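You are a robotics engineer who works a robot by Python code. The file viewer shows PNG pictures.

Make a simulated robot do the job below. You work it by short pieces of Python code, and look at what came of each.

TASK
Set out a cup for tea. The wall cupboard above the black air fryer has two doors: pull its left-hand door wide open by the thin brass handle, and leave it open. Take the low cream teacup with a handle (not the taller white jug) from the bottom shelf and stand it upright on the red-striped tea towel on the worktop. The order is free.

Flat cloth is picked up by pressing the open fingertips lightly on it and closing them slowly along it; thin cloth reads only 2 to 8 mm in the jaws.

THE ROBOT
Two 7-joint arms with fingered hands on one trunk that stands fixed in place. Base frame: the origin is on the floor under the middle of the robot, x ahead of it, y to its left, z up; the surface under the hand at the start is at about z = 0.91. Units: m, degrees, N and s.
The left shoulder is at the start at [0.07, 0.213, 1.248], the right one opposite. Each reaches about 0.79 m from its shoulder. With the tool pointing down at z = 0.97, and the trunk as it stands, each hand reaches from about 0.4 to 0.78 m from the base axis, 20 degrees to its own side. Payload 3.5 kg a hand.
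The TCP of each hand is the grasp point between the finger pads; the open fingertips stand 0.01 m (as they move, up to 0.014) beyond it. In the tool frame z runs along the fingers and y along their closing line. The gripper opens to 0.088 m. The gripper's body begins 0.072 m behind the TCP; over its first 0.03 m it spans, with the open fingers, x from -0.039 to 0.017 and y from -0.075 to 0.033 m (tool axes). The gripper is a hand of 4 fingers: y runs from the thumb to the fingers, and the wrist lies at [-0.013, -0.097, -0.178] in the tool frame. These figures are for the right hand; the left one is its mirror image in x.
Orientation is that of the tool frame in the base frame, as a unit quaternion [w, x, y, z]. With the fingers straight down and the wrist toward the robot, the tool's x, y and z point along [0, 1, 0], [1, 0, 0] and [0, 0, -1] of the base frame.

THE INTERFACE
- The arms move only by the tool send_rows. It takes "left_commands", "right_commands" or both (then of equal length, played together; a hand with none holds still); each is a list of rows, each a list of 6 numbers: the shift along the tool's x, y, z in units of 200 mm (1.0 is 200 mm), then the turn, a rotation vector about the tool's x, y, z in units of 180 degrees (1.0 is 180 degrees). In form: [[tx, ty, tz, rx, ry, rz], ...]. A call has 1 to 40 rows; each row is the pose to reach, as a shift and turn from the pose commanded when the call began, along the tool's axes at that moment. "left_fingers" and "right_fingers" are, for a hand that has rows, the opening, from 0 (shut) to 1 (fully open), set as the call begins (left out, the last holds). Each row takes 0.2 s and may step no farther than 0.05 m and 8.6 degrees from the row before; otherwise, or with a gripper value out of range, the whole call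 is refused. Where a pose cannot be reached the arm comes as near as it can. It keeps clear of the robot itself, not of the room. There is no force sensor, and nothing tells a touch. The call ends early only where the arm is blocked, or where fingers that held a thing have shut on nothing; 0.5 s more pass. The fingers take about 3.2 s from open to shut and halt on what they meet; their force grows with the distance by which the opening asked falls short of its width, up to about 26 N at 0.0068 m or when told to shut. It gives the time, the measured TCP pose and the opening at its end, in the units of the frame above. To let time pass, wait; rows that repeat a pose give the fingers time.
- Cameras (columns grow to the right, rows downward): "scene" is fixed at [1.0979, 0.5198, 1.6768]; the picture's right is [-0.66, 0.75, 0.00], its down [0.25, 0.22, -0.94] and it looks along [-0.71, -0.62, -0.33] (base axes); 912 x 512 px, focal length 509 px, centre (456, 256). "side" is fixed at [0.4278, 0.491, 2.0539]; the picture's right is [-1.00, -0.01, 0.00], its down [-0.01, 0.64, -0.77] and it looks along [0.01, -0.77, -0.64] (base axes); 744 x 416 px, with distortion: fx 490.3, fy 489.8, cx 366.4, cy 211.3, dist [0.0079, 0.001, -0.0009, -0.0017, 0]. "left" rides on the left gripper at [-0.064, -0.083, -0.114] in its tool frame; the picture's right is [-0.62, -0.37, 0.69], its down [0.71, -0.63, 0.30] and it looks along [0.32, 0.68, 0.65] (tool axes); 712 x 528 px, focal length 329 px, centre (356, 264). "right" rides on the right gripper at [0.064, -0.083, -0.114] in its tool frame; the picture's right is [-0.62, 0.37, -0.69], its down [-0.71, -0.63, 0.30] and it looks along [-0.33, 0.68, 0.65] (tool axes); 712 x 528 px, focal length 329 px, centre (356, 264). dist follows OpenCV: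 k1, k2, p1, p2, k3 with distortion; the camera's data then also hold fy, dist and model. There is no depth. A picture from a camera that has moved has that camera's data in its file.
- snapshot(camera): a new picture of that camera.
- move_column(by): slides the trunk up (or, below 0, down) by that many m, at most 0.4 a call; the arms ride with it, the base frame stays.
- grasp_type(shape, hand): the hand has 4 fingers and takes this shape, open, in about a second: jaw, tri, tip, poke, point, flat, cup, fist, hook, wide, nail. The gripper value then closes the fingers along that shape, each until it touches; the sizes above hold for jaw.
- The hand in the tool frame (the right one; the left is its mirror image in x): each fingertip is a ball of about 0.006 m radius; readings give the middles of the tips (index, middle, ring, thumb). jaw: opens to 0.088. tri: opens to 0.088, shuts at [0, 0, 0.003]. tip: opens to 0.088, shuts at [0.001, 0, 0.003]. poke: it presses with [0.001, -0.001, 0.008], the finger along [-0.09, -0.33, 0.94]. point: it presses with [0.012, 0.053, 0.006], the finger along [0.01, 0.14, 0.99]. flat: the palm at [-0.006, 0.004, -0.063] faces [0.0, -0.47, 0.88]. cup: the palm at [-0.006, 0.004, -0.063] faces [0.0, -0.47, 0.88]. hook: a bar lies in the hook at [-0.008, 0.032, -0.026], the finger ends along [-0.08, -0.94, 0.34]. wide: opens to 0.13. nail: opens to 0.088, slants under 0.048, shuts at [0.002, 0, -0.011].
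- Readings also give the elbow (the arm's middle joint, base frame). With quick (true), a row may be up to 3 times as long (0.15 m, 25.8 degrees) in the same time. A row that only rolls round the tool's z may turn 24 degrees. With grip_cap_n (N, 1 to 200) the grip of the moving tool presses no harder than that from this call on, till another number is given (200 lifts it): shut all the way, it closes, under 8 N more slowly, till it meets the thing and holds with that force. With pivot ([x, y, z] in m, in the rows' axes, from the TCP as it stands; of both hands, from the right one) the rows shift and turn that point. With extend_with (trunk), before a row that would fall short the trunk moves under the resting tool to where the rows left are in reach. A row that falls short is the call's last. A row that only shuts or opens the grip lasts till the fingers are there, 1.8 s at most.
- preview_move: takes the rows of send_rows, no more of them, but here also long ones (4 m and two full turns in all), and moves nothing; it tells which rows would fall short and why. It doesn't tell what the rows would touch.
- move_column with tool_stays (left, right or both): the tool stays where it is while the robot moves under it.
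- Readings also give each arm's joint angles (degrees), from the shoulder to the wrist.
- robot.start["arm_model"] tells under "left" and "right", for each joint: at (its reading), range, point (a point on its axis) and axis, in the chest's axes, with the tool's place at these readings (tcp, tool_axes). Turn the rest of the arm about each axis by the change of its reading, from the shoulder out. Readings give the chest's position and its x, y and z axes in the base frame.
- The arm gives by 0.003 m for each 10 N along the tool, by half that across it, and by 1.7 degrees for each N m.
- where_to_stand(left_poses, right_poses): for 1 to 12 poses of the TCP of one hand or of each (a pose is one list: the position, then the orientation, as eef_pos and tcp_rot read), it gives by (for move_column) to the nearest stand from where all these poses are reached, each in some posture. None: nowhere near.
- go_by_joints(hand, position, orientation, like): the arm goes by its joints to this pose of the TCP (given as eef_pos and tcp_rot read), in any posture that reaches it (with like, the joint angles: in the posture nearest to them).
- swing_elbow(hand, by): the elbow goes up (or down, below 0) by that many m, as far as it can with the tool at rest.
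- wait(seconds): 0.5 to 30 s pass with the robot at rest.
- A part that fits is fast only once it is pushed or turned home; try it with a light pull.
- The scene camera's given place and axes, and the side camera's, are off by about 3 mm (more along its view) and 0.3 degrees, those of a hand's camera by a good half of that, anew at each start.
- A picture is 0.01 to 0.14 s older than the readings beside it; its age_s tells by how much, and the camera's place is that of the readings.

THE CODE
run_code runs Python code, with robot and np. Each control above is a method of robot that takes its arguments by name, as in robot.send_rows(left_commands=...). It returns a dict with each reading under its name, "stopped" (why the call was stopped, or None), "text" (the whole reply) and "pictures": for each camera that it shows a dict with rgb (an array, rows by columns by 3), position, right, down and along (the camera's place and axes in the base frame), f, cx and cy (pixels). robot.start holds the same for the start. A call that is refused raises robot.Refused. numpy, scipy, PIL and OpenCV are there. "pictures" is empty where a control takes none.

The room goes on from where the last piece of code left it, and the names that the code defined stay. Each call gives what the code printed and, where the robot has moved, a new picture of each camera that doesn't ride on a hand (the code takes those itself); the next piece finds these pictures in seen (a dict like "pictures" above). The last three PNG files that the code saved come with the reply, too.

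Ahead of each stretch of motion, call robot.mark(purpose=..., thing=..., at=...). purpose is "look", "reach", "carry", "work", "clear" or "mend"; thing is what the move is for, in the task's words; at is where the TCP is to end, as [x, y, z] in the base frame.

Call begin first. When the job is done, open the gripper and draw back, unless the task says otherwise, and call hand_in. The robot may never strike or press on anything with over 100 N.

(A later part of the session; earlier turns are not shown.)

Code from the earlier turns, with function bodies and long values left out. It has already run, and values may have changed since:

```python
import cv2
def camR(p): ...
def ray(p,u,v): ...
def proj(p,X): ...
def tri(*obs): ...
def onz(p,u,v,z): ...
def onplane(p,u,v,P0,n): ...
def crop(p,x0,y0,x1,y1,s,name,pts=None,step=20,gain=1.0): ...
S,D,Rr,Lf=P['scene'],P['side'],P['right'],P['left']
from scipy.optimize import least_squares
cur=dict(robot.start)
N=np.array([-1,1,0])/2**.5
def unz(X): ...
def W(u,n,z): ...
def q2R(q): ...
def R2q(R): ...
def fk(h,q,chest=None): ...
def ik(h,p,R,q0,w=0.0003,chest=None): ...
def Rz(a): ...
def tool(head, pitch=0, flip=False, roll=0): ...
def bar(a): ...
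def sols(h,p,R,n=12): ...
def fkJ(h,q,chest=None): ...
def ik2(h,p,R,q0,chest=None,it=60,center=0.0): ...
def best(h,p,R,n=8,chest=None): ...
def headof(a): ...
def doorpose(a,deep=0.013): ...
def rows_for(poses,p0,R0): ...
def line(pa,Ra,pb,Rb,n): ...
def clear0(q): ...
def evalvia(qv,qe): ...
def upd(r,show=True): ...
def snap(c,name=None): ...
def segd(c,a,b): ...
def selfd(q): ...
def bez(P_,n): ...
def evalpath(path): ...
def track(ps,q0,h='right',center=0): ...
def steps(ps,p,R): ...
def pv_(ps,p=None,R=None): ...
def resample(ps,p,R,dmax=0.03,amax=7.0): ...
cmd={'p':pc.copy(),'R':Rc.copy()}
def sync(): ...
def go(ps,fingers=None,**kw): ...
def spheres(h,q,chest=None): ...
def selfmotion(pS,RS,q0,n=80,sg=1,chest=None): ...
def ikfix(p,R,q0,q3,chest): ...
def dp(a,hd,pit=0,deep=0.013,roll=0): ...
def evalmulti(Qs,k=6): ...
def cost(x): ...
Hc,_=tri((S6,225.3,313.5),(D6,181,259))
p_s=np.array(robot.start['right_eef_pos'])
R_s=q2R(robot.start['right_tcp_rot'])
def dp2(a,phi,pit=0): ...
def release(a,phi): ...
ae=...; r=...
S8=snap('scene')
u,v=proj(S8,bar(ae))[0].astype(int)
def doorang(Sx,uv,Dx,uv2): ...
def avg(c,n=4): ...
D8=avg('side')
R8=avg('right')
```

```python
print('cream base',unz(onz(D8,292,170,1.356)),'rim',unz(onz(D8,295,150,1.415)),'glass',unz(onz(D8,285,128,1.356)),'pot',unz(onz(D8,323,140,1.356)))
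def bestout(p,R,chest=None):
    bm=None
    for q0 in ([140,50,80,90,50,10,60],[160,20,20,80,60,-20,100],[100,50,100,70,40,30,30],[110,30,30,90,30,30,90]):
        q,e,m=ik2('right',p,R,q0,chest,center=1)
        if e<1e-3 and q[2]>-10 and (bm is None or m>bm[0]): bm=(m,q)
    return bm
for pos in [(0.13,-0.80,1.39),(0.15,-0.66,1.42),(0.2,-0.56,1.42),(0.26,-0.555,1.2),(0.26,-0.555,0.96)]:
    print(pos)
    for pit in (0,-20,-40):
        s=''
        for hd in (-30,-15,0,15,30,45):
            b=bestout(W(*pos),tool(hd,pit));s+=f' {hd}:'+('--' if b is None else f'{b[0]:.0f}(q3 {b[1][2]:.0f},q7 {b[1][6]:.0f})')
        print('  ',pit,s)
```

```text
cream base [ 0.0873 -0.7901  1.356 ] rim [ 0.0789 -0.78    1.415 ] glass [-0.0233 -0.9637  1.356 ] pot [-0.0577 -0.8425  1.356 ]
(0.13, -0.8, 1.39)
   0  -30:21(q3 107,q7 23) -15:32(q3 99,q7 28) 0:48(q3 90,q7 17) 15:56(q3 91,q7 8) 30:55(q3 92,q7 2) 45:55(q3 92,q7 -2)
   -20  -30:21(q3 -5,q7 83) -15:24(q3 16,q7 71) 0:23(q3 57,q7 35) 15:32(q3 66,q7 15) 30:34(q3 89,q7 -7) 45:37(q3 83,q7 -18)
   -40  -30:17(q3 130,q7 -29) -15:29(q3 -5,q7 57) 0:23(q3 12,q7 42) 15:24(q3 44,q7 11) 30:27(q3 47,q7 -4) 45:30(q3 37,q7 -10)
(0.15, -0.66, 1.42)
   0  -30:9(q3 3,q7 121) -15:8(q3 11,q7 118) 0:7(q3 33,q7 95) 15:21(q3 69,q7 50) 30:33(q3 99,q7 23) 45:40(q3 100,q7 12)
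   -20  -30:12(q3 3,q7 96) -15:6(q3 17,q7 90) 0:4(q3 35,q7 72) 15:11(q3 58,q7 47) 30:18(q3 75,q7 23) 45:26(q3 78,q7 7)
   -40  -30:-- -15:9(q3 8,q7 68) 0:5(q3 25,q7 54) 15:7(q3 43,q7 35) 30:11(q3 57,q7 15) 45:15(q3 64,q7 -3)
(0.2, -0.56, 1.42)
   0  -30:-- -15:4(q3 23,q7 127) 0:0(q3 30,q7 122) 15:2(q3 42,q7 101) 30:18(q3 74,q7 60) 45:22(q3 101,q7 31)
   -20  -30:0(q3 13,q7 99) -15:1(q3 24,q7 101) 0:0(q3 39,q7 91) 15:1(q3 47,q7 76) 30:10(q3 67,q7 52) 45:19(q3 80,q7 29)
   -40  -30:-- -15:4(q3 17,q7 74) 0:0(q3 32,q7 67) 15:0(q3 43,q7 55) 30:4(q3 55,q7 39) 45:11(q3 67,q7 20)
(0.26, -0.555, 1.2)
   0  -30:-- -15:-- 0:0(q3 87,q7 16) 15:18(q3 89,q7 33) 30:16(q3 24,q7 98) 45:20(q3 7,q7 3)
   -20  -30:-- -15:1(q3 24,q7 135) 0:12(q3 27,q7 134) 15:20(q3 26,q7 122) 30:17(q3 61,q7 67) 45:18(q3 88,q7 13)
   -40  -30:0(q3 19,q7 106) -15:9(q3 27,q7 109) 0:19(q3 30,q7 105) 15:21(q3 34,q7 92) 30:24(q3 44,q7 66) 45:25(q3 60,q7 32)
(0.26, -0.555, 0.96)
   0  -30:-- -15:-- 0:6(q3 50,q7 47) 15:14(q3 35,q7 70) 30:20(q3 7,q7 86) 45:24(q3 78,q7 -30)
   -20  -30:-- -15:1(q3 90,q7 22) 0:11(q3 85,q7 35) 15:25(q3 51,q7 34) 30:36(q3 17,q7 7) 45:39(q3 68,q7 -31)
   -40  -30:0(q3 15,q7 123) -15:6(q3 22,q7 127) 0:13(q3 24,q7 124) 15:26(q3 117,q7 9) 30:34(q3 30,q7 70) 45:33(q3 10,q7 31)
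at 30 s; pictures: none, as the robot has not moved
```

```python
def handpts(w):
    h=w/2+0.006;k=w/0.088;L=[]
    def cap(a,b,ra,rb,n,name):
        for s in np.linspace(0,1,n):L.append((np.array(a)*(1-s)+np.array(b)*s,ra*(1-s)+rb*s,name))
    for x0,x1 in ((0.011,0.005),(-0.009,-0.009),(-0.03,-0.023)):
        m=[x0,.024,-.068];pip=[(x0+x1)/2,.024+.028*k,-.027-.009*k];dip=[x1,.012+.041*k,-.009-.004*k];t=[x1,h,.002]
        cap(m,pip,.01,.008,4,'finger');cap(pip,dip,.008,.007,3,'finger');cap(dip,t,.007,.0062,3,'ftip')
    b=[0,-.026,-.088];m=[0,-.021-.016*k,-.043];ip=[0,-.013-.031*k,-.013];t=[0,-h,.002]
    cap(b,m,.015,.012,5,'thenar');cap(m,ip,.009,.0075,4,'thumb');cap(ip,t,.0075,.0065,3,'ttip')
    for x in (-0.024,-0.011,0.002): cap([x,.015,-.073],[x,-.04,-.106],.014,.018,6,'palm')
    L.append((np.array([-.013,-.056,-.124]),.036,'flange'));L.append((np.array([-.013,-.075,-.15]),.035,'flange'));L.append((np.array([-.013,-.097,-.178]),.04,'wrist'));L.append((np.array([.068,-.091,-.122]),.024,'cam'));L.append((np.array([.04,-.075,-.122]),.012,'cam'))
    return np.array([l[0] for l in L]),np.array([l[1] for l in L]),[l[2] for l in L]
BOX={'ldoor':([.401,-.72,1.33],[.4215,-.319,2.1]),'lbar':([.457,-.371,1.37],[.468,-.360,1.51]),'rdoor':([-.37,-.738,1.33],[.028,-.717,2.1]),'rhandle':([-.026,-.72,1.365],[-.01,-.669,1.515]),
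'bottom':([-.37,-1.05,1.331],[.43,-.735,1.351]),'shelf':([-.37,-1.05,1.56],[.43,-.738,1.605]),'lside':([.405,-1.05,1.33],[1.2,-.717,2.1]),'top':([-.38,-1.1,0],[2,-.447,.92]),'kettle':([.13,-.87,.9],[.41,-.68,1.16]),'fryer':([-.37,-1,.9],[-.05,-.6,1.26]),'wall':([-.5,-1.1,0],[-.365,-.55,2.4])}
def clr(p,R,w,extra=None,only=None):
    A,r,nm=handpts(w);X=unz(p+A@R.T)
    if extra is not None:
        X=np.vstack([X,unz([e[0] for e in extra])]);r=np.r_[r,[e[1] for e in extra]];nm=nm+['arm']*len(extra)
    best=(9,'','')
    for k,(a,b) in BOX.items():
        if only and k not in only: continue
        d=np.linalg.norm(np.maximum(0,np.maximum(np.array(a)-X,X-np.array(b))),axis=1)-r;i=d.argmin()
        if d[i]<best[0]:best=(round(float(d[i]),4),k,nm[i])
    return best
def armex(q):
    pts=fkJ('right',q)[2];return [(pts[4],.05),(pts[3],.055),((pts[3]+pts[4])/2,.045)]
pm=np.array(cur['right_eef_pos']);Rm=q2R(cur['right_tcp_rot'])
CT=Rm.T@(R8['position']-pm);CR=camR(R8)@Rm
def camat(p,R):
    M=CR@R.T;return dict(position=p+R@CT,right=M[0],down=M[1],along=M[2],f=328.7,cx=356.,cy=264.)
print(unz(cmd['p']))
key=[(W(.4632,-.373,1.432),tool(-41,0,True)),(W(.4635,-.356,1.432),tool(-38,0,True)),(W(.463,-.335,1.432),tool(-31,0,True)),(W(.458,-.31,1.432),tool(-22,0,True)),(W(.44,-.283,1.432),tool(-12,0,True)),(W(.40,-.272,1.432),tool(-5,0,True)),(W(.355,-.29,1.43),tool(0,0,True))]
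tr=track(key,cur['right_joint angles'])
for (p,R),t in zip([(cmd['p'],cmd['R'])]+key,[tr[0]]+tr):print(unz(p),clr(p,R,.02,only=['ldoor']),clr(p,R,.02,only=['lbar']),t[0].round(0),round(t[1],4))
print(pv_(key,cmd['p'],cmd['R']))
for pos in [(0.3,-0.4,1.42),(0.25,-0.5,1.42),(0.22,-0.58,1.42)]:
  for roll in (-45,-90,-135,-180):
    s=''
    for hd,pit in ((-30,-20),(-10,-20),(10,-20),(30,-20)):
        R=tool(hd,pit,True,roll);b=None
        for q0 in ([150,50,70,120,55,20,-100-roll],[165,20,30,110,60,0,-80-roll]):
            q,e,m=ik2('right',W(*pos),R,q0,center=1)
            if e<1e-3 and (b is None or m>b[0]):b=(m,q)
        s+=f' | {hd}:'+('--' if b is None else f'{b[0]:.0f}(q3 {b[1][2]:.0f},q7 {b[1][6]:.0f})')+str(proj(camat(W(*pos),R),W(.11,-.805,1.38))[0].round(0))
    print(pos,roll,s)
```

```text
[ 0.4623 -0.3802  1.432 ]
[ 0.4623 -0.3802  1.432 ] (-0.0017, 'ldoor', 'thenar') (0.0067, 'lbar', 'ftip') [ 136.  -15.   84.   61.   77.   41. -104.] 0.0
[ 0.4632 -0.373   1.432 ] (0.0002, 'ldoor', 'thenar') (0.0044, 'lbar', 'ttip') [ 136.  -15.   84.   61.   77.   41. -104.] 0.0
[ 0.4635 -0.356   1.432 ] (0.0006, 'ldoor', 'thenar') (0.0026, 'lbar', 'ttip') [ 137.  -14.   85.   65.   77.   41. -103.] 0.0
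[ 0.463 -0.335  1.432] (0.0067, 'ldoor', 'thumb') (0.0147, 'lbar', 'ttip') [ 137.   -9.   88.   75.   75.   41. -103.] 0.0001
[ 0.458 -0.31   1.432] (0.011, 'ldoor', 'thumb') (0.0374, 'lbar', 'ttip') [ 138.   -3.   90.   85.   70.   41. -105.] 0.0001
[ 0.44  -0.283  1.432] (0.0198, 'ldoor', 'ttip') (0.0663, 'lbar', 'ttip') [ 137.    4.   94.   98.   64.   39. -107.] 0.0001
[ 0.4   -0.272  1.432] (0.0307, 'ldoor', 'ttip') (0.0956, 'lbar', 'ttip') [ 137.   14.   98.  111.   62.   37. -107.] 0.0001
[ 0.355 -0.29   1.43 ] (0.045, 'ldoor', 'ftip') (0.1136, 'lbar', 'ftip') [ 135.   27.  101.  122.   58.   34. -111.] 0.0002
every row is in reach
(0.3, -0.4, 1.42) -45  | -30:9(q3 70,q7 -133)[-613.  689.] | -10:13(q3 76,q7 -149)[-11709.   3333.] | 10:10(q3 66,q7 -162)[1564.  213.] | 30:2(q3 37,q7 -159)[865. 405.]
(0.3, -0.4, 1.42) -90  | -30:0(q3 34,q7 164)[-303.  226.] | -10:4(q3 54,q7 164)[-580.  -89.] | 10:7(q3 63,q7 151)[-1133.  -925.] | 30:10(q3 67,q7 132)[-4195. -7063.]
(0.3, -0.4, 1.42) -135  | -30:--[ 62. 139.] | -10:--[127.  20.] | 10:0(q3 55,q7 120)[219. -98.] | 30:4(q3 64,q7 108)[ 357. -223.]
(0.3, -0.4, 1.42) -180  | -30:--[245. 199.] | -10:--[330. 160.] | 10:--[421. 128.] | 30:2(q3 64,q7 89)[534.  99.]
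(0.25, -0.5, 1.42) -45  | -30:10(q3 63,q7 -147)[-341.  565.] | -10:9(q3 62,q7 -163)[-1642.   767.] | 10:0(q3 37,q7 -167)[3297.  132.] | 30:4(q3 9,q7 -144)[1131.  467.]
(0.25, -0.5, 1.42) -90  | -30:6(q3 35,q7 163)[-157.  241.] | -10:5(q3 45,q7 154)[-299.   28.] | 10:7(q3 52,q7 136)[-452. -361.] | 30:9(q3 53,q7 114)[ -555. -1154.]
(0.25, -0.5, 1.42) -135  | -30:--[104. 167.] | -10:1(q3 30,q7 123)[160.  67.] | 10:0(q3 45,q7 112)[241. -28.] | 30:6(q3 59,q7 93)[ 356. -119.]
(0.25, -0.5, 1.42) -180  | -30:--[255. 217.] | -10:0(q3 34,q7 101)[331. 181.] | 10:0(q3 48,q7 92)[413. 153.] | 30:9(q3 65,q7 69)[511. 132.]
(0.22, -0.58, 1.42) -45  | -30:9(q3 52,q7 -158)[-183.  483.] | -10:0(q3 30,q7 -163)[-685.  503.] | 10:1(q3 1,q7 -145)[-4364.   376.] | 30:18(q3 17,q7 -139)[2244.  803.]
(0.22, -0.58, 1.42) -90  | -30:12(q3 25,q7 157)[-48. 242.] | -10:9(q3 36,q7 142)[-117.   88.] | 10:9(q3 41,q7 122)[-147. -135.] | 30:10(q3 37,q7 102)[ -77. -434.]
(0.22, -0.58, 1.42) -135  | -30:1(q3 -3,q7 125)[149. 186.] | -10:6(q3 25,q7 116)[199. 104.] | 10:5(q3 41,q7 100)[270.  30.] | 30:9(q3 54,q7 78)[367. -33.]
(0.22, -0.58, 1.42) -180  | -30:0(q3 10,q7 94)[272. 233.] | -10:4(q3 26,q7 96)[340. 202.] | 10:4(q3 44,q7 79)[413. 179.] | 30:14(q3 67,q7 48)[498. 165.]
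at 30 s; pictures: scene, side
```

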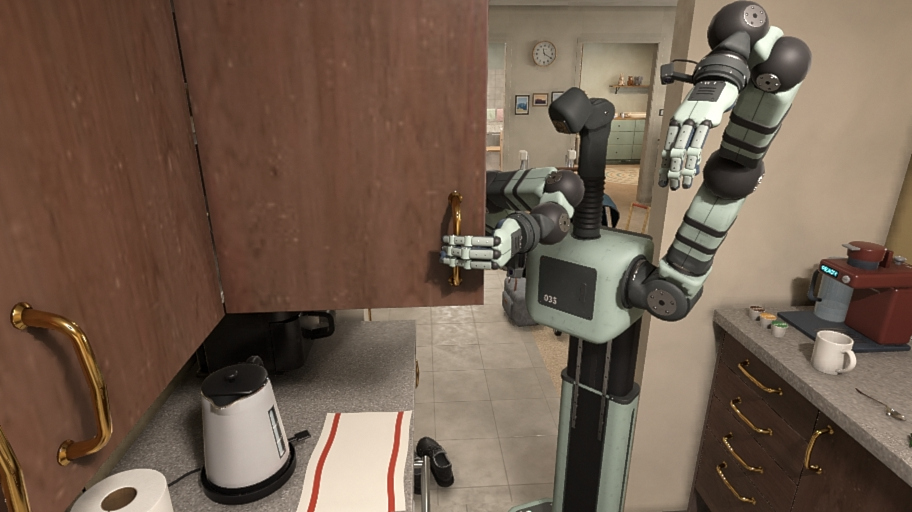

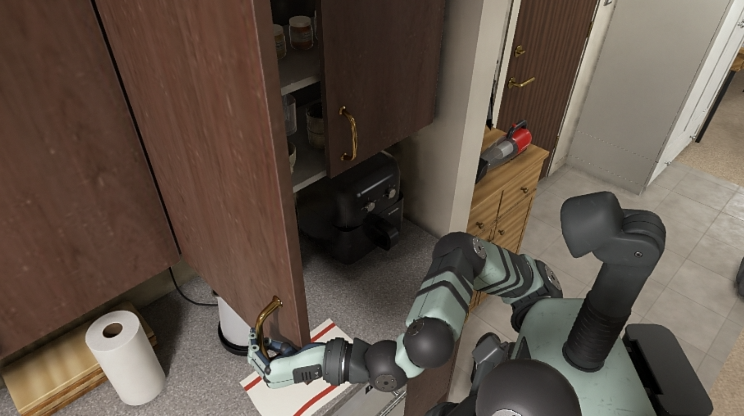

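```python
qa=tr[-1][0]
V1=(W(0.22,-0.57,1.42),tool(22,-15));qb=bestout(*V1)[1];print(qb)
for s in np.linspace(0,1,11):
    q=qa+(qb-qa)*s;p,R,_=fk('right',q);print(round(s,1),unz(p).round(3),clr(p,R,.088,armex(q)),proj(camat(p,R),[W(.11,-.805,1.38),W(.3,-.82,1.38)]).round(0).tolist(),selfd(q))
robot.mark(purpose='clear',thing="thin brass handle of the left-hand door",at=key[-1][0].tolist())
r=go([(cmd['p'],cmd['R'])],fingers=0.23);print(r['right_fingertips'])
D9=snap('side');crop(D9,190,255,390,405,6,'a.png',gain=1.3)
```

```text
[159.2268  42.1072  58.8021 113.2461  73.4045  24.9933  67.4812]
0.0 [ 0.355 -0.29   1.43 ] (0.0574, 'ldoor', 'ftip') [[1489.0, -923.0], [-1586.0, 1883.0]] (0.166, 0.141)
0.1 [ 0.351 -0.319  1.417] (0.0189, 'ldoor', 'ftip') [[14235.0, -24277.0], [-242.0, 1082.0]] (0.169, 0.141)
0.2 [ 0.344 -0.347  1.408] (0.0086, 'ldoor', 'ftip') [[-159.0, 2084.0], [124.0, 822.0]] (0.17, 0.142)
0.3 [ 0.336 -0.374  1.401] (0.0164, 'ldoor', 'ftip') [[324.0, 1169.0], [293.0, 666.0]] (0.169, 0.142)
0.4 [ 0.327 -0.4    1.397] (0.0281, 'ldoor', 'ftip') [[480.0, 835.0], [383.0, 550.0]] (0.167, 0.142)
0.5 [ 0.316 -0.426  1.396] (0.0443, 'ldoor', 'ftip') [[551.0, 638.0], [430.0, 454.0]] (0.163, 0.143)
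0.6 [ 0.303 -0.452  1.398] (0.0651, 'ldoor', 'ftip') [[582.0, 494.0], [445.0, 372.0]] (0.159, 0.143)
0.7 [ 0.288 -0.48   1.403] (0.0907, 'ldoor', 'ftip') [[584.0, 379.0], [436.0, 303.0]] (0.153, 0.143)
0.8 [ 0.27  -0.51   1.409] (0.1207, 'ldoor', 'ftip') [[564.0, 285.0], [406.0, 252.0]] (0.148, 0.143)
0.9 [ 0.247 -0.54   1.415] (0.1346, 'ldoor', 'ttip') [[522.0, 212.0], [360.0, 224.0]] (0.143, 0.144)
1.0 [ 0.22 -0.57  1.42] (0.1229, 'bottom', 'ftip') [[463.0, 165.0], [307.0, 226.0]] (0.139, 0.144)
stopped None | t 31.9 | R [0.5959, 0.0582, 1.4311] [ 0.4625 -0.3802  1.4311] [0.662, 0.251, 0.66, -0.252] w 0.0213 q [136.0, -14.2, 83.3, 61.7, 77.4, 40.8, -104.4] chest [0.0034, 0.0022, 1.2482]
err [ 0.0001  0.0002 -0.0009] [-0.13 -0.12 -0.16]
[[0.0053, 0.0163, 0.0028], [-0.0098, 0.0161, 0.0029], [-0.0229, 0.0166, 0.0001], [0.0001, -0.0173, 0.0023]]
at 32 s; pictures: scene, side, a.png
```

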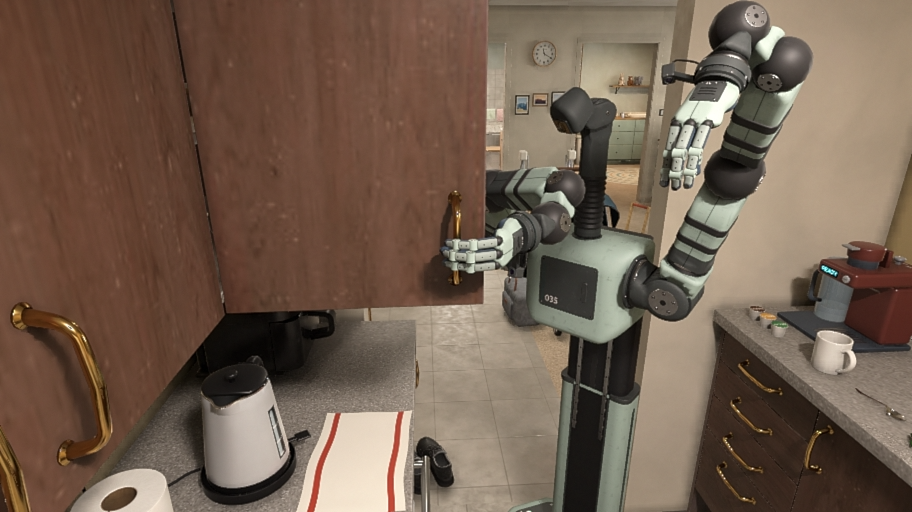

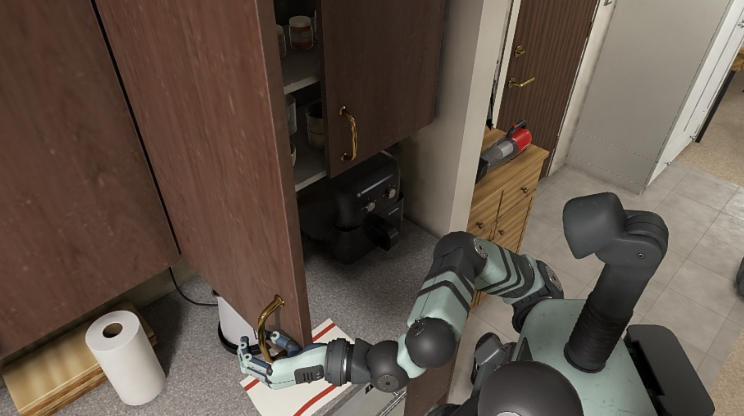

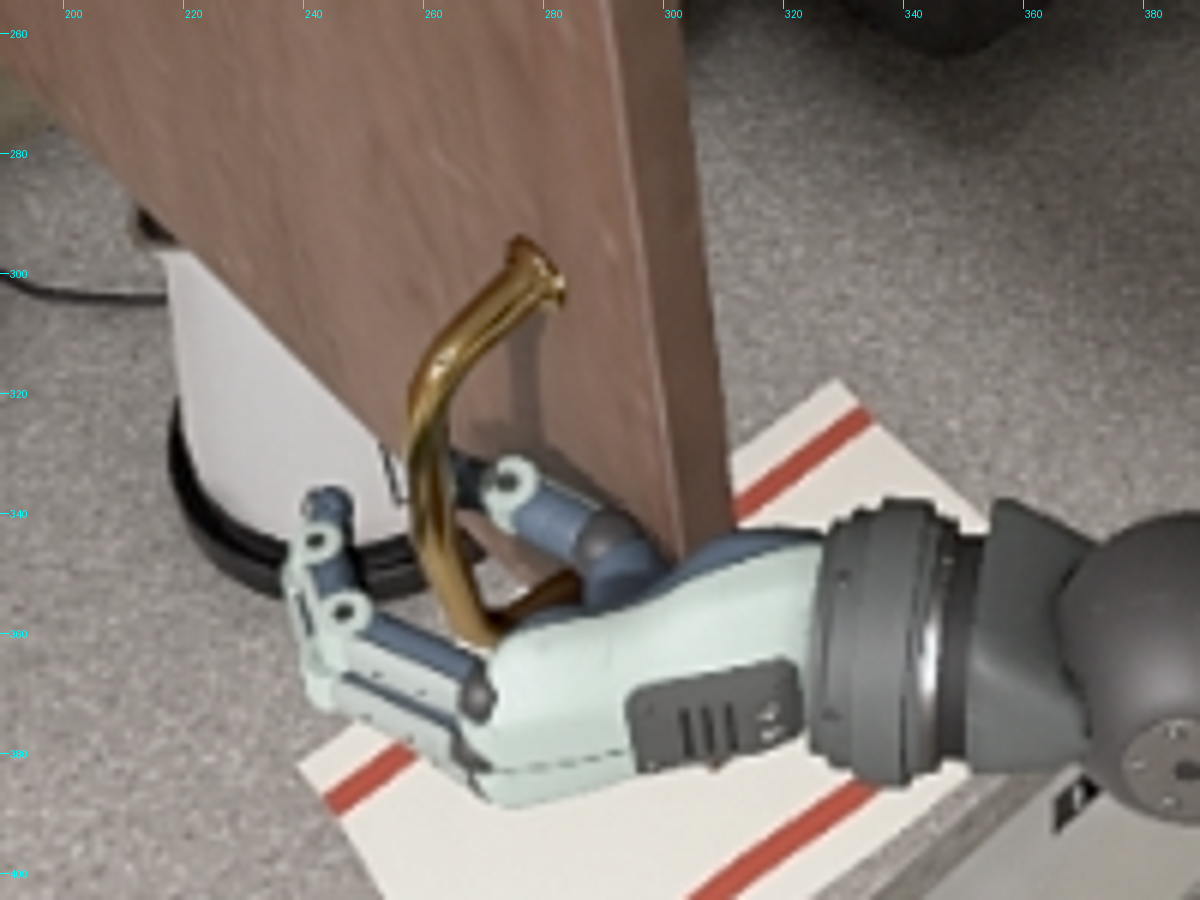

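```python
key2=key[:-1]+[(W(.36,-.283,1.43),tool(0,0,True)),(W(.325,-.305,1.428),tool(2,-3,True,4))]
tr=track(key2,cur['right_joint angles']);qa=tr[-1][0]
V1=(W(0.22,-0.57,1.42),tool(25,-15));qb=bestout(*V1)[1];print(qb)
roll=[fk('right',qa+(qb-qa)*s)[:2] for s in np.linspace(0,1,21)[1:]];roll[-1]=V1
print(min(clr(p,R,.025) for p,R in roll))
rs1=key2[:2]+resample(key2[2:],*key2[1],dmax=0.025,amax=7.5)
rs2=resample(roll,*key2[-1],amax=8.2)
print(len(rs1),len(rs2));t=pv_(rs1+rs2,cmd['p'],cmd['R']);print(t)
if t.startswith('every'):
    robot.mark(purpose='clear',thing="thin brass handle of the left-hand door",at=key2[-1][0].tolist())
    r=go(rs1)
    if not r['bad']:
        robot.mark(purpose='reach',thing="low cream teacup",at=W(.11,-.805,1.39).tolist())
        r=go(rs2)
R10=avg('right');crop(R10,0,0,712,528,2,'b.png',gain=1.6,step=50)
```

```text
[156.757   46.5057  62.4377 113.237   71.8133  25.6989  61.5798]
(0.0564, 'ldoor', 'ftip')
11 22
every row is in reach
stopped None | t 34.6 | R [0.4448, 0.0164, 1.4277] [ 0.3261 -0.3029  1.4277] [0.689, 0.011, 0.724, 0.035] w 0.0213 q [135.2, 34.8, 102.8, 128.1, 56.0, 30.0, -108.7] chest [0.0023, 0.001, 1.2477]
err [-0.0007  0.0023 -0.0003] [-0.21 -0.24  0.05]
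stopped None | t 40.2 | R [0.559, -0.2469, 1.4195] [ 0.2207 -0.5699  1.4195] [-0.132, 0.772, 0.173, 0.598] w 0.0213 q [153.3, 47.4, 68.0, 113.6, 75.5, 27.4, 61.7] chest [0.0026, 0.0002, 1.2482]
err [ 0.0004  0.0006 -0.0005] [ 0.04 -0.51  0.13]
at 40 s; pictures: scene, side, b.png
```

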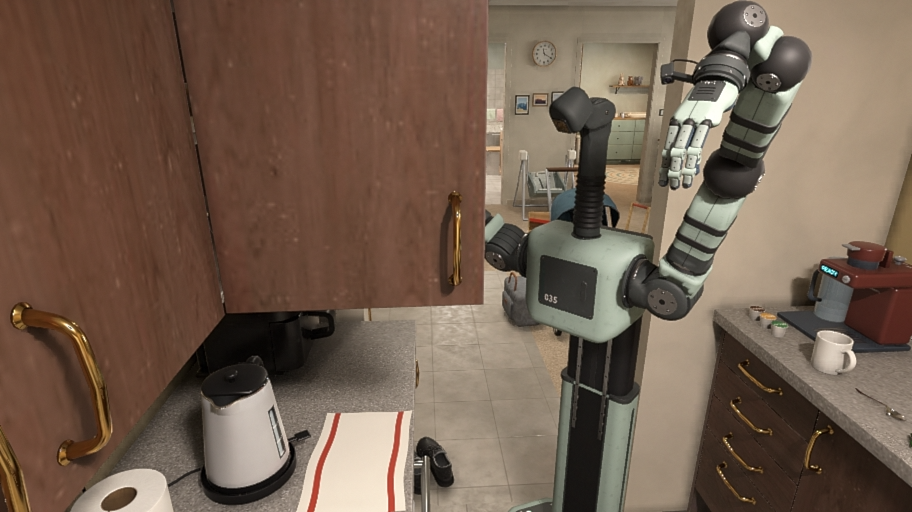

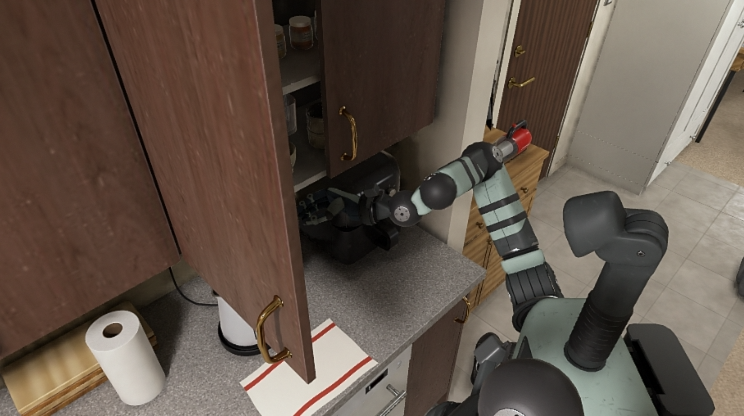

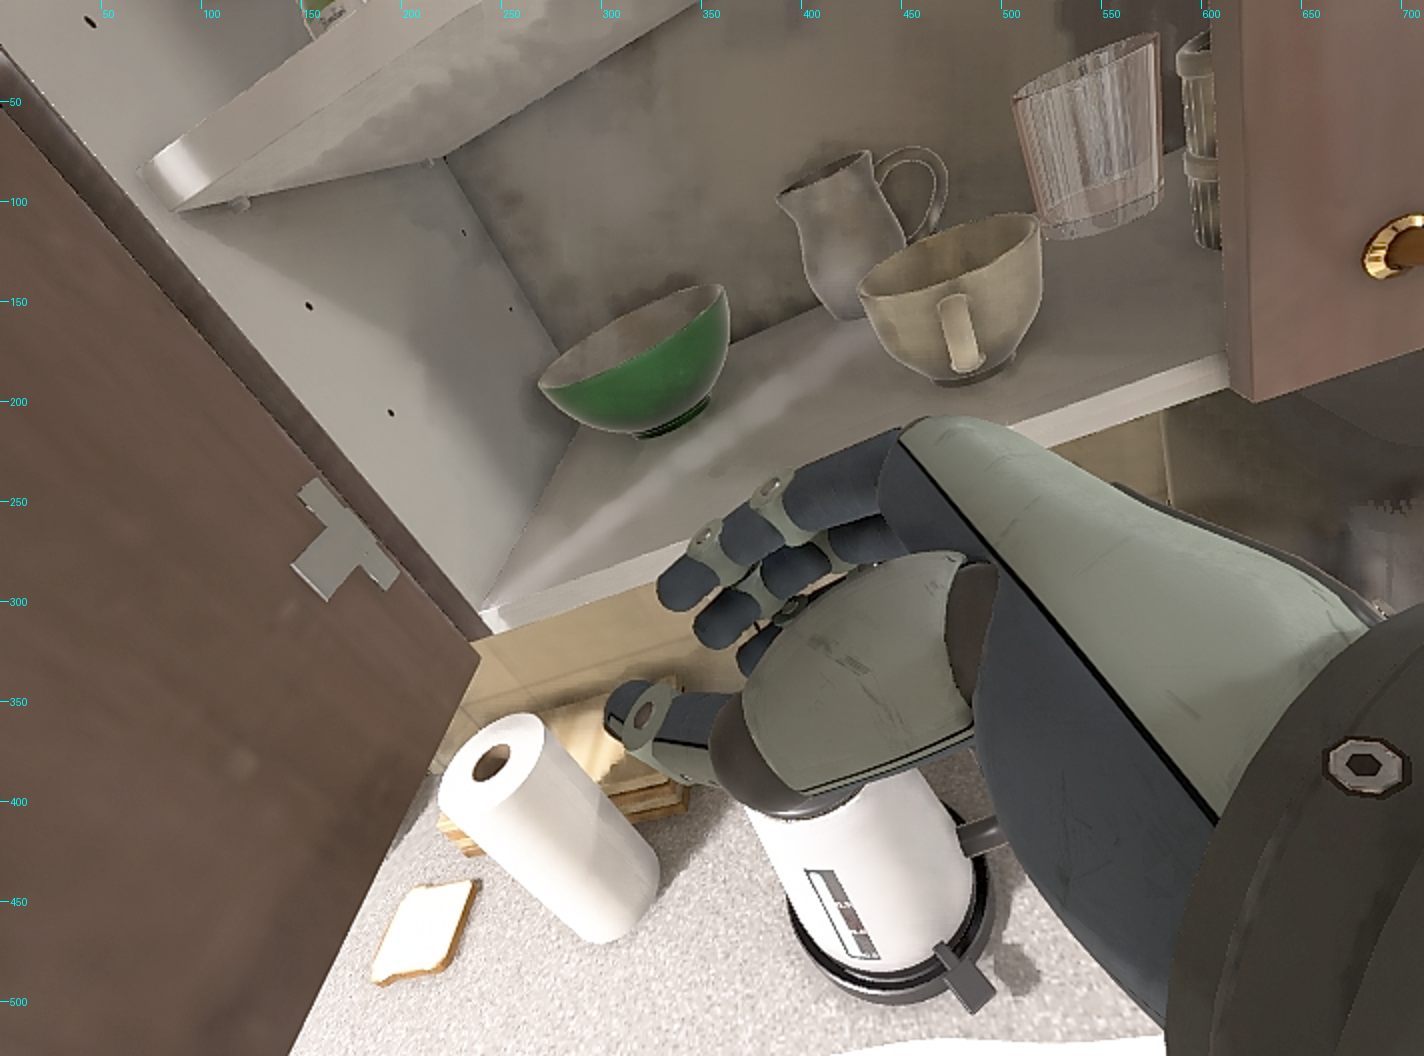

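```python
crop(R10,415,90,535,205,9,'a.png',gain=1.8,step=10)
crop(D8,272,130,312,195,12,'b.png',gain=2.0,step=5)
print('rdoor corner',unz(tri((R10,627,200),(Rr,293.5,271.5))[0]))
for uv in [(612,175),(520,210),(250,302),(335,272)]: print('shelf edge',unz(onplane(R10,*uv,W(0,-0.737,0),N)))
for uv in [(612,191),(525,224),(248,315)]: print('shelf lower edge',unz(onplane(R10,*uv,W(0,-0.737,0),N)))
for uv in [(88,104),(240,0)]: print('upper shelf lower edge',unz(onplane(R10,*uv,W(0,-0.755,0),N)))
print('jug',unz(onz(R10,430,154,1.351)),'glass',unz(onz(R10,550,108,1.351)),'bowl',unz(onz(R10,335,206,1.351)))
```

```text
rdoor corner [ 0.0238 -0.7153  1.3365]
shelf edge [ 0.0227 -0.737   1.3503]
shelf edge [ 0.0953 -0.737   1.3478]
shelf edge [ 0.3882 -0.737   1.3511]
shelf edge [ 0.2791 -0.737   1.3511]
shelf lower edge [ 0.0233 -0.737   1.3356]
shelf lower edge [ 0.0938 -0.737   1.3321]
shelf lower edge [ 0.4022 -0.737   1.3355]
upper shelf lower edge [ 0.405  -0.755   1.5806]
upper shelf lower edge [ 0.2415 -0.755   1.5807]
jug [ 0.146  -0.9854  1.351 ] glass [-0.0191 -0.9625  1.351 ] bowl [ 0.3055 -0.9314  1.351 ]
at 40 s; pictures: a.png, b.png
```

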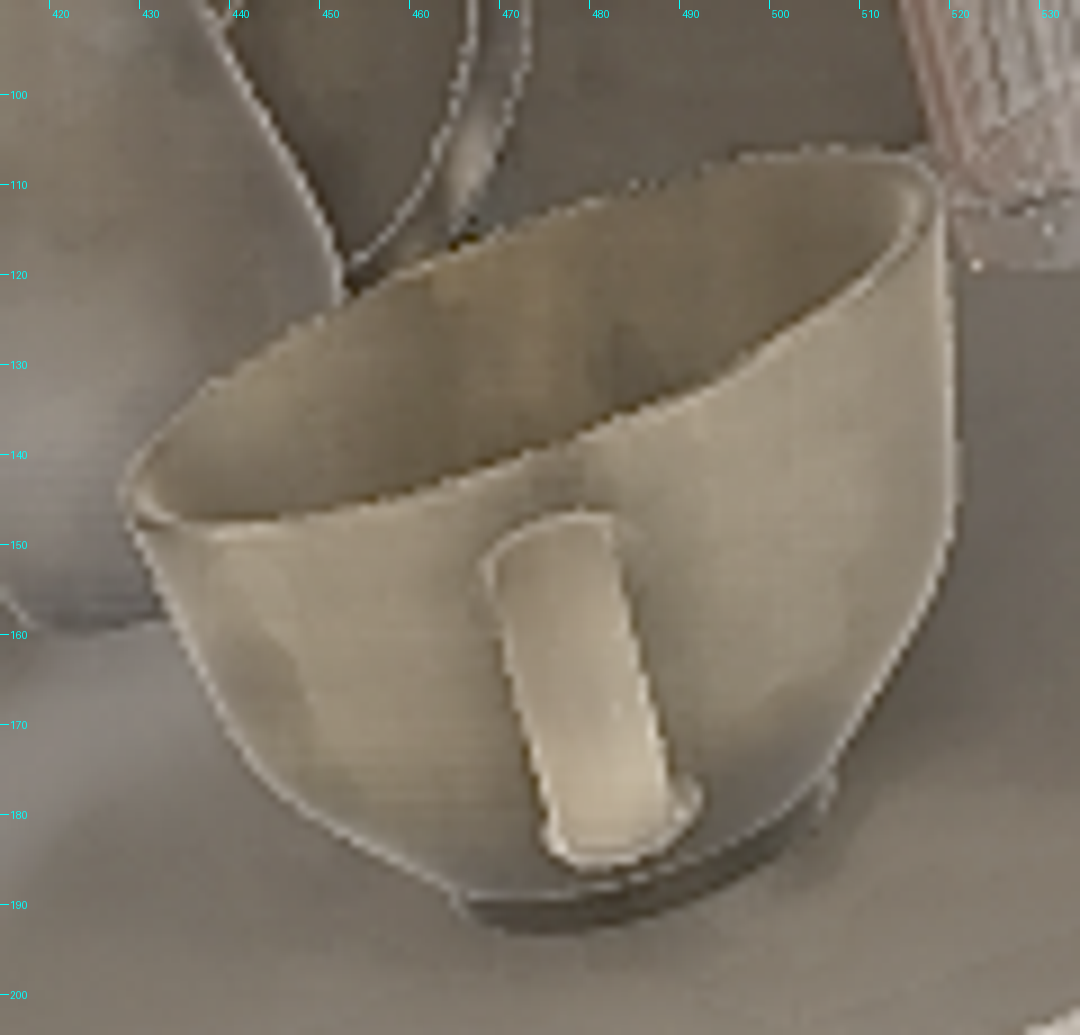

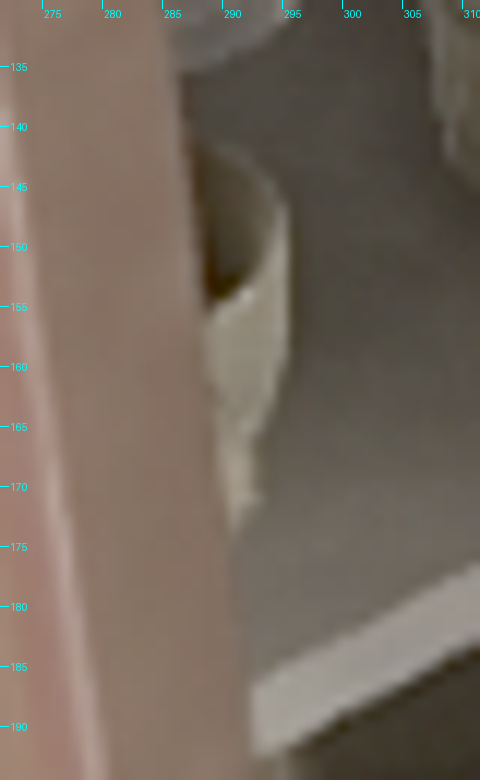

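```python
def c2p(x,y,x0,y0,s): return (x0+x/s-.5,y0+y/s-.5)
rim=[c2p(x,y,415,90,9) for x,y in [(119,495),(150,435),(215,381),(330,315),(470,240),(600,198),(740,155),(850,147),(920,155),(942,200),(915,250),(850,305),(720,388),(540,456),(400,502),(250,532),(160,530)]]
foot=[c2p(x,y,415,90,9) for x,y in [(462,912),(500,931),(560,936),(640,922),(720,893),(790,853),(828,805)]]
def circ(c,r,z,n=200):
    t=np.linspace(0,2*np.pi,n,endpoint=False);return np.array([W(c[0]+r*np.cos(a),c[1]+r*np.sin(a),z) for a in t])
def cres(cam,pts,c,r,z):
    C=proj(cam,circ(c,r,z,120)).astype(np.float32)
    return [cv2.pointPolygonTest(C*20,(float(u*20),float(v*20)),True)/20 for u,v in pts]
ZS=1.3505
def f(x): return np.r_[cres(R10,rim,x[:2],x[2],ZS+x[3]),cres(R10,foot,x[:2],x[4],ZS)]
s=least_squares(f,[.11,-.805,.042,.06,.022],diff_step=1e-3,x_scale=0.01);print(s.x,np.abs(s.fun).max())
cu,cn,cr,chh,fr=s.x
# profile from silhouette
def prof(cam,uv,c):
    o,d=ray(cam,*uv);C=W(c[0],c[1],0);t=((C-o)[:2]@d[:2])/(d[:2]@d[:2]);X=o+t*d;return round(np.linalg.norm((X-C)[:2]),4),round(X[2]-ZS,4)
print([prof(R10,c2p(x,y,415,90,9),(cu,cn)) for x,y in [(135,540),(180,640),(225,735),(290,808),(380,860),(455,895)]])
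print([prof(R10,c2p(x,y,415,90,9),(cu,cn)) for x,y in [(948,260),(958,400),(955,520),(930,610),(880,690),(835,770)]])
print('cam',unz(R10['position']))
for xy in [(548,530),(565,640),(605,830),(625,862)]:
    print([unz(onplane(R10,*c2p(*xy,415,90,9),W(0,cn+d,0),N)).round(4).tolist() for d in (0.04,0.055,0.068)])
crop(R10,415,90,535,205,6,'a.png',gain=1.8,step=10,pts=np.vstack([circ((cu,cn),cr,ZS+chh,40),circ((cu,cn),fr,ZS,30)]))
crop(D8,252,130,312,195,12,'b.png',gain=2.0,step=5,pts=np.vstack([circ((cu,cn),cr,ZS+chh,40),circ((cu,cn),fr,ZS,30),[W(0.025,-0.716,1.335)]]))
```

```text
[ 0.1057 -0.8111  0.0441  0.0623  0.0214] 0.9571920387199755
[(np.float64(0.0436), np.float64(0.0578)), (np.float64(0.0425), np.float64(0.0447)), (np.float64(0.0411), np.float64(0.0317)), (np.float64(0.0366), np.float64(0.0199)), (np.float64(0.0286), np.float64(0.0092)), (np.float64(0.0216), np.float64(0.0013))]
[(np.float64(0.0428), np.float64(0.0545)), (np.float64(0.0413), np.float64(0.0398)), (np.float64(0.0388), np.float64(0.0269)), (np.float64(0.0348), np.float64(0.0176)), (np.float64(0.0283), np.float64(0.0098)), (np.float64(0.022), np.float64(0.0017))]
cam [ 0.1592 -0.4581  1.5115]
[[0.1127, -0.7711, 1.4044], [0.1149, -0.7561, 1.4096], [0.1168, -0.7431, 1.414]]
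[[0.1138, -0.7711, 1.3929], [0.116, -0.7561, 1.3986], [0.1178, -0.7431, 1.4035]]
[[0.1148, -0.7711, 1.3714], [0.117, -0.7561, 1.3781], [0.1188, -0.7431, 1.384]]
[[0.1137, -0.7711, 1.3671], [0.1159, -0.7561, 1.374], [0.1178, -0.7431, 1.38]]
at 40 s; pictures: a.png, b.png
```

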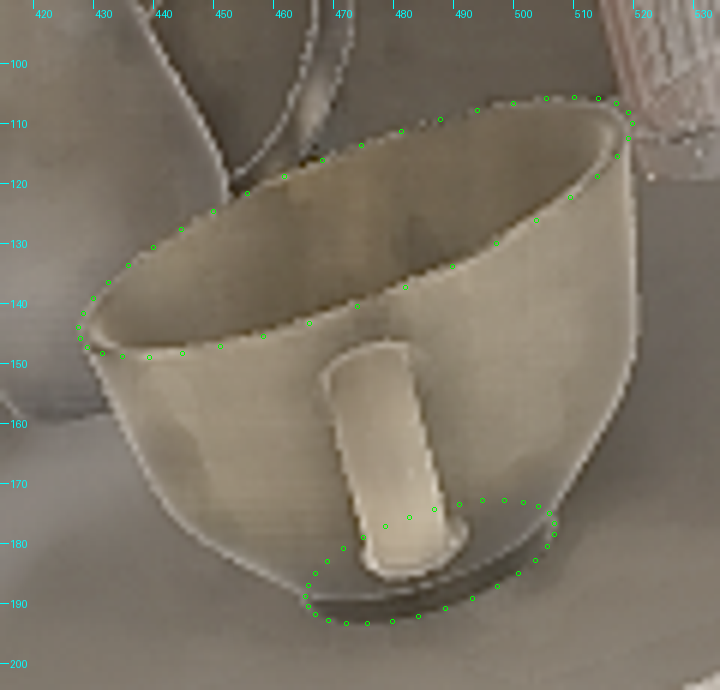

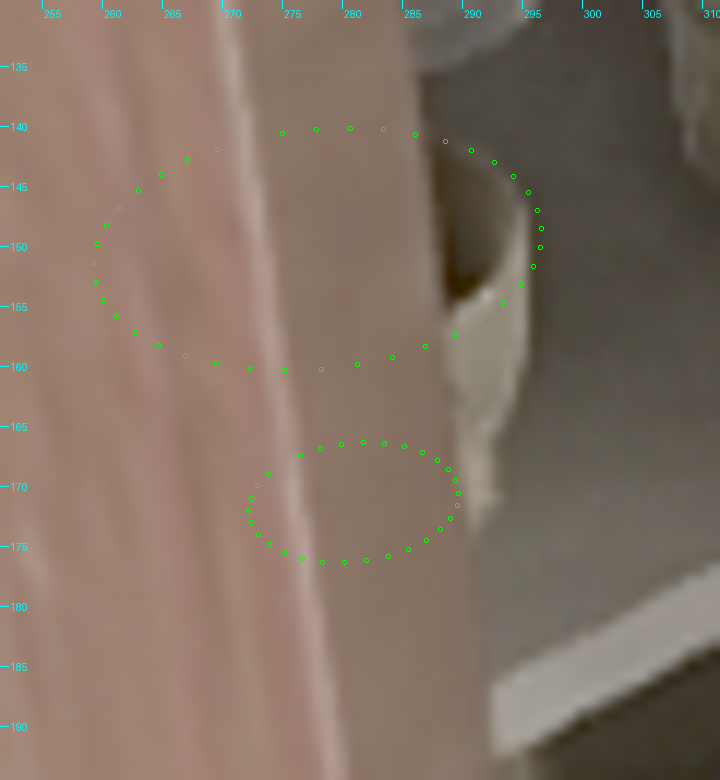

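```python
BOX['shelf']=([-.37,-1.05,1.576],[.43,-.742,1.605]);BOX['rdoor']=([-.37,-.738,1.33],[.026,-.716,2.1]);BOX['ldoor']=([.396,-.72,1.33],[.42,-.319,2.1])
PR=np.array([[0.0215,0],[.0285,.0095],[.0357,.019],[.040,.029],[.042,.042],[.0438,.061]])
poly=np.vstack([[[-0.02,0]],PR,[[-0.02,.061]]]).astype(np.float32)*1000
ha=np.radians(10)
def cupd(X,c):
    d=X-[c[0],c[1],ZS];rr=np.hypot(d[:,0],d[:,1])
    body=np.array([-cv2.pointPolygonTest(poly,(float(a*1000),float(b*1000)),True)/1000 for a,b in zip(rr,d[:,2])])
    l=np.c_[d[:,0]*np.sin(ha)+d[:,1]*np.cos(ha),d[:,0]*np.cos(ha)-d[:,1]*np.sin(ha),d[:,2]]
    hd=np.linalg.norm(np.maximum(0,np.maximum([.03,-.006,.016]-l,l-[.072,.006,.058])),axis=1)
    return body,hd
def cupclr(p,R,w,skip=()):
    A,r,nm=handpts(w);b,h=cupd(unz(p+A@R.T),(cu,cn));b=b-r;h=h-r
    b=np.where([n in skip for n in nm],9,b)
    return (round(float(b.min()),4),nm[b.argmin()]),(round(float(h.min()),4),nm[h.argmin()])
def grasp(hd,pit,z=1.394,fw=0.003):
    return W(cu,cn,z)+Rz(hd)@[fw,0,0],tool(hd,pit)
for pit in (-35,-45,-55,-65):
    for hd in (-45,-30,-15,0,15):
        p,R=grasp(hd,pit);b=bestout(p,R);b2=bestout(W(.17,-.66,1.41),R)
        print(pit,hd,clr(p,R,.11,only=['rdoor','rhandle']),clr(p,R,.11,only=['shelf']),clr(p,R,.11,only=['bottom'])[0],cupclr(p,R,.084,skip=('ftip','ttip')),[None if x is None else (round(x[0]),round(x[1][2])) for x in (b,b2)])
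```

```text
-35 -45 (0.0281, 'rdoor', 'finger') (0.0323, 'shelf', 'cam') 0.0168 ((-0.0079, 'thumb'), (0.0013, 'palm')) [None, None]
-35 -30 (0.0282, 'rdoor', 'finger') (0.0333, 'shelf', 'cam') 0.0168 ((-0.0079, 'thumb'), (0.0047, 'thenar')) [(22, 124), (8, -6)]
-35 -15 (0.023, 'rdoor', 'palm') (0.0383, 'shelf', 'cam') 0.0168 ((-0.0079, 'thumb'), (-0.0018, 'thenar')) [(28, -6), (11, 11)]
-35 0 (0.0124, 'rdoor', 'flange') (0.043, 'shelf', 'cam') 0.0168 ((-0.0079, 'thumb'), (-0.0041, 'thumb')) [(21, 16), (8, 30)]
-35 15 (-0.0189, 'rdoor', 'flange') (0.0443, 'shelf', 'cam') 0.0168 ((-0.0079, 'thumb'), (-0.008, 'thumb')) [(26, 51), (10, 47)]
-45 -45 (0.0287, 'rdoor', 'finger') (0.0236, 'shelf', 'cam') 0.0191 ((-0.0091, 'thumb'), (0.012, 'palm')) [None, None]
-45 -30 (0.0304, 'rdoor', 'finger') (0.0236, 'shelf', 'cam') 0.0191 ((-0.0091, 'thumb'), (0.0101, 'thenar')) [(13, 128), None]
-45 -15 (0.0274, 'rdoor', 'palm') (0.0241, 'shelf', 'cam') 0.0191 ((-0.0091, 'thumb'), (0.0044, 'thenar')) [(16, 131), (16, 2)]
-45 0 (0.018, 'rdoor', 'flange') (0.0277, 'shelf', 'cam') 0.0191 ((-0.0091, 'thumb'), (-0.0014, 'thumb')) [(29, 11), (9, 20)]
-45 15 (-0.0096, 'rdoor', 'flange') (0.0309, 'shelf', 'cam') 0.0191 ((-0.0091, 'thumb'), (-0.0062, 'thumb')) [(27, 30), (9, 38)]
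-55 -45 (0.0305, 'rdoor', 'finger') (0.0191, 'shelf', 'cam') 0.022 ((-0.0078, 'thumb'), (0.0213, 'thenar')) [None, None]
-55 -30 (0.0342, 'rdoor', 'finger') (0.0191, 'shelf', 'cam') 0.022 ((-0.0078, 'thumb'), (0.0153, 'thenar')) [None, None]
-55 -15 (0.0334, 'rdoor', 'finger') (0.0191, 'shelf', 'cam') 0.022 ((-0.0078, 'thumb'), (0.0097, 'thumb')) [None, None]
-55 0 (0.0276, 'rdoor', 'flange') (0.0192, 'shelf', 'cam') 0.022 ((-0.0078, 'thumb'), (0.0019, 'thumb')) [(5, 142), (14, 6)]
-55 15 (0.0035, 'rdoor', 'flange') (0.0217, 'shelf', 'cam') 0.022 ((-0.0078, 'thumb'), (-0.0037, 'thumb')) [(30, -10), (10, 23)]
-65 -45 (0.0335, 'rdoor', 'finger') (-0.0099, 'shelf', 'wrist') 0.0253 ((-0.0081, 'thumb'), (0.0255, 'thenar')) [None, None]
-65 -30 (0.0397, 'rdoor', 'finger') (0.0054, 'shelf', 'wrist') 0.0253 ((-0.0081, 'thumb'), (0.0199, 'thenar')) [None, None]
-65 -15 (0.0409, 'rdoor', 'finger') (0.0184, 'shelf', 'wrist') 0.0253 ((-0.0081, 'thumb'), (0.0136, 'thumb')) [None, None]
-65 0 (0.0386, 'rdoor', 'palm') (0.0187, 'shelf', 'cam') 0.0253 ((-0.0081, 'thumb'), (0.0053, 'thumb')) [None, None]
-65 15 (0.0187, 'rdoor', 'flange') (0.0188, 'shelf', 'cam') 0.0253 ((-0.0081, 'thumb'), (-0.0015, 'thumb')) [None, (16, 5)]
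at 40 s; pictures: none, as the robot has not moved
```

```python
robot.mark(purpose='reach',thing="low cream teacup",at=W(cu,cn,1.394).tolist())
r=upd(robot.grasp_type(shape='wide',hand='right'));print(r['right_fingertips'])
R11=avg('right');pm=np.array(cur['right_eef_pos']);Rm=q2R(cur['right_tcp_rot'])
crop(R11,220,170,560,460,4,'a.png',gain=1.6,pts=[pm+Rm@np.array(t) for t in cur['right_fingertips']])
A,rr,nm=handpts(0.088)
crop(Rr,220,170,560,480,4,'b.png',gain=1.4,pts=[p_s+R_s@a for a,n_ in zip(A,nm) if n_ in('thenar','thumb','ttip','finger','ftip')])
```

```text
stopped None | t 41.1 | R [0.5579, -0.2474, 1.4188] [ 0.2196 -0.5694  1.4188] [-0.132, 0.772, 0.173, 0.598] w 0.1261 q [153.1, 47.2, 68.0, 113.5, 75.4, 27.5, 61.7] chest [0.0027, 0.0001, 1.2482]
[[0.0059, 0.0699, -0.0104], [-0.0103, 0.0672, -0.0077], [-0.0231, 0.0671, -0.0106], [-0.0003, -0.069, -0.0113]]
at 41 s; pictures: scene, side, a.png, b.png
```

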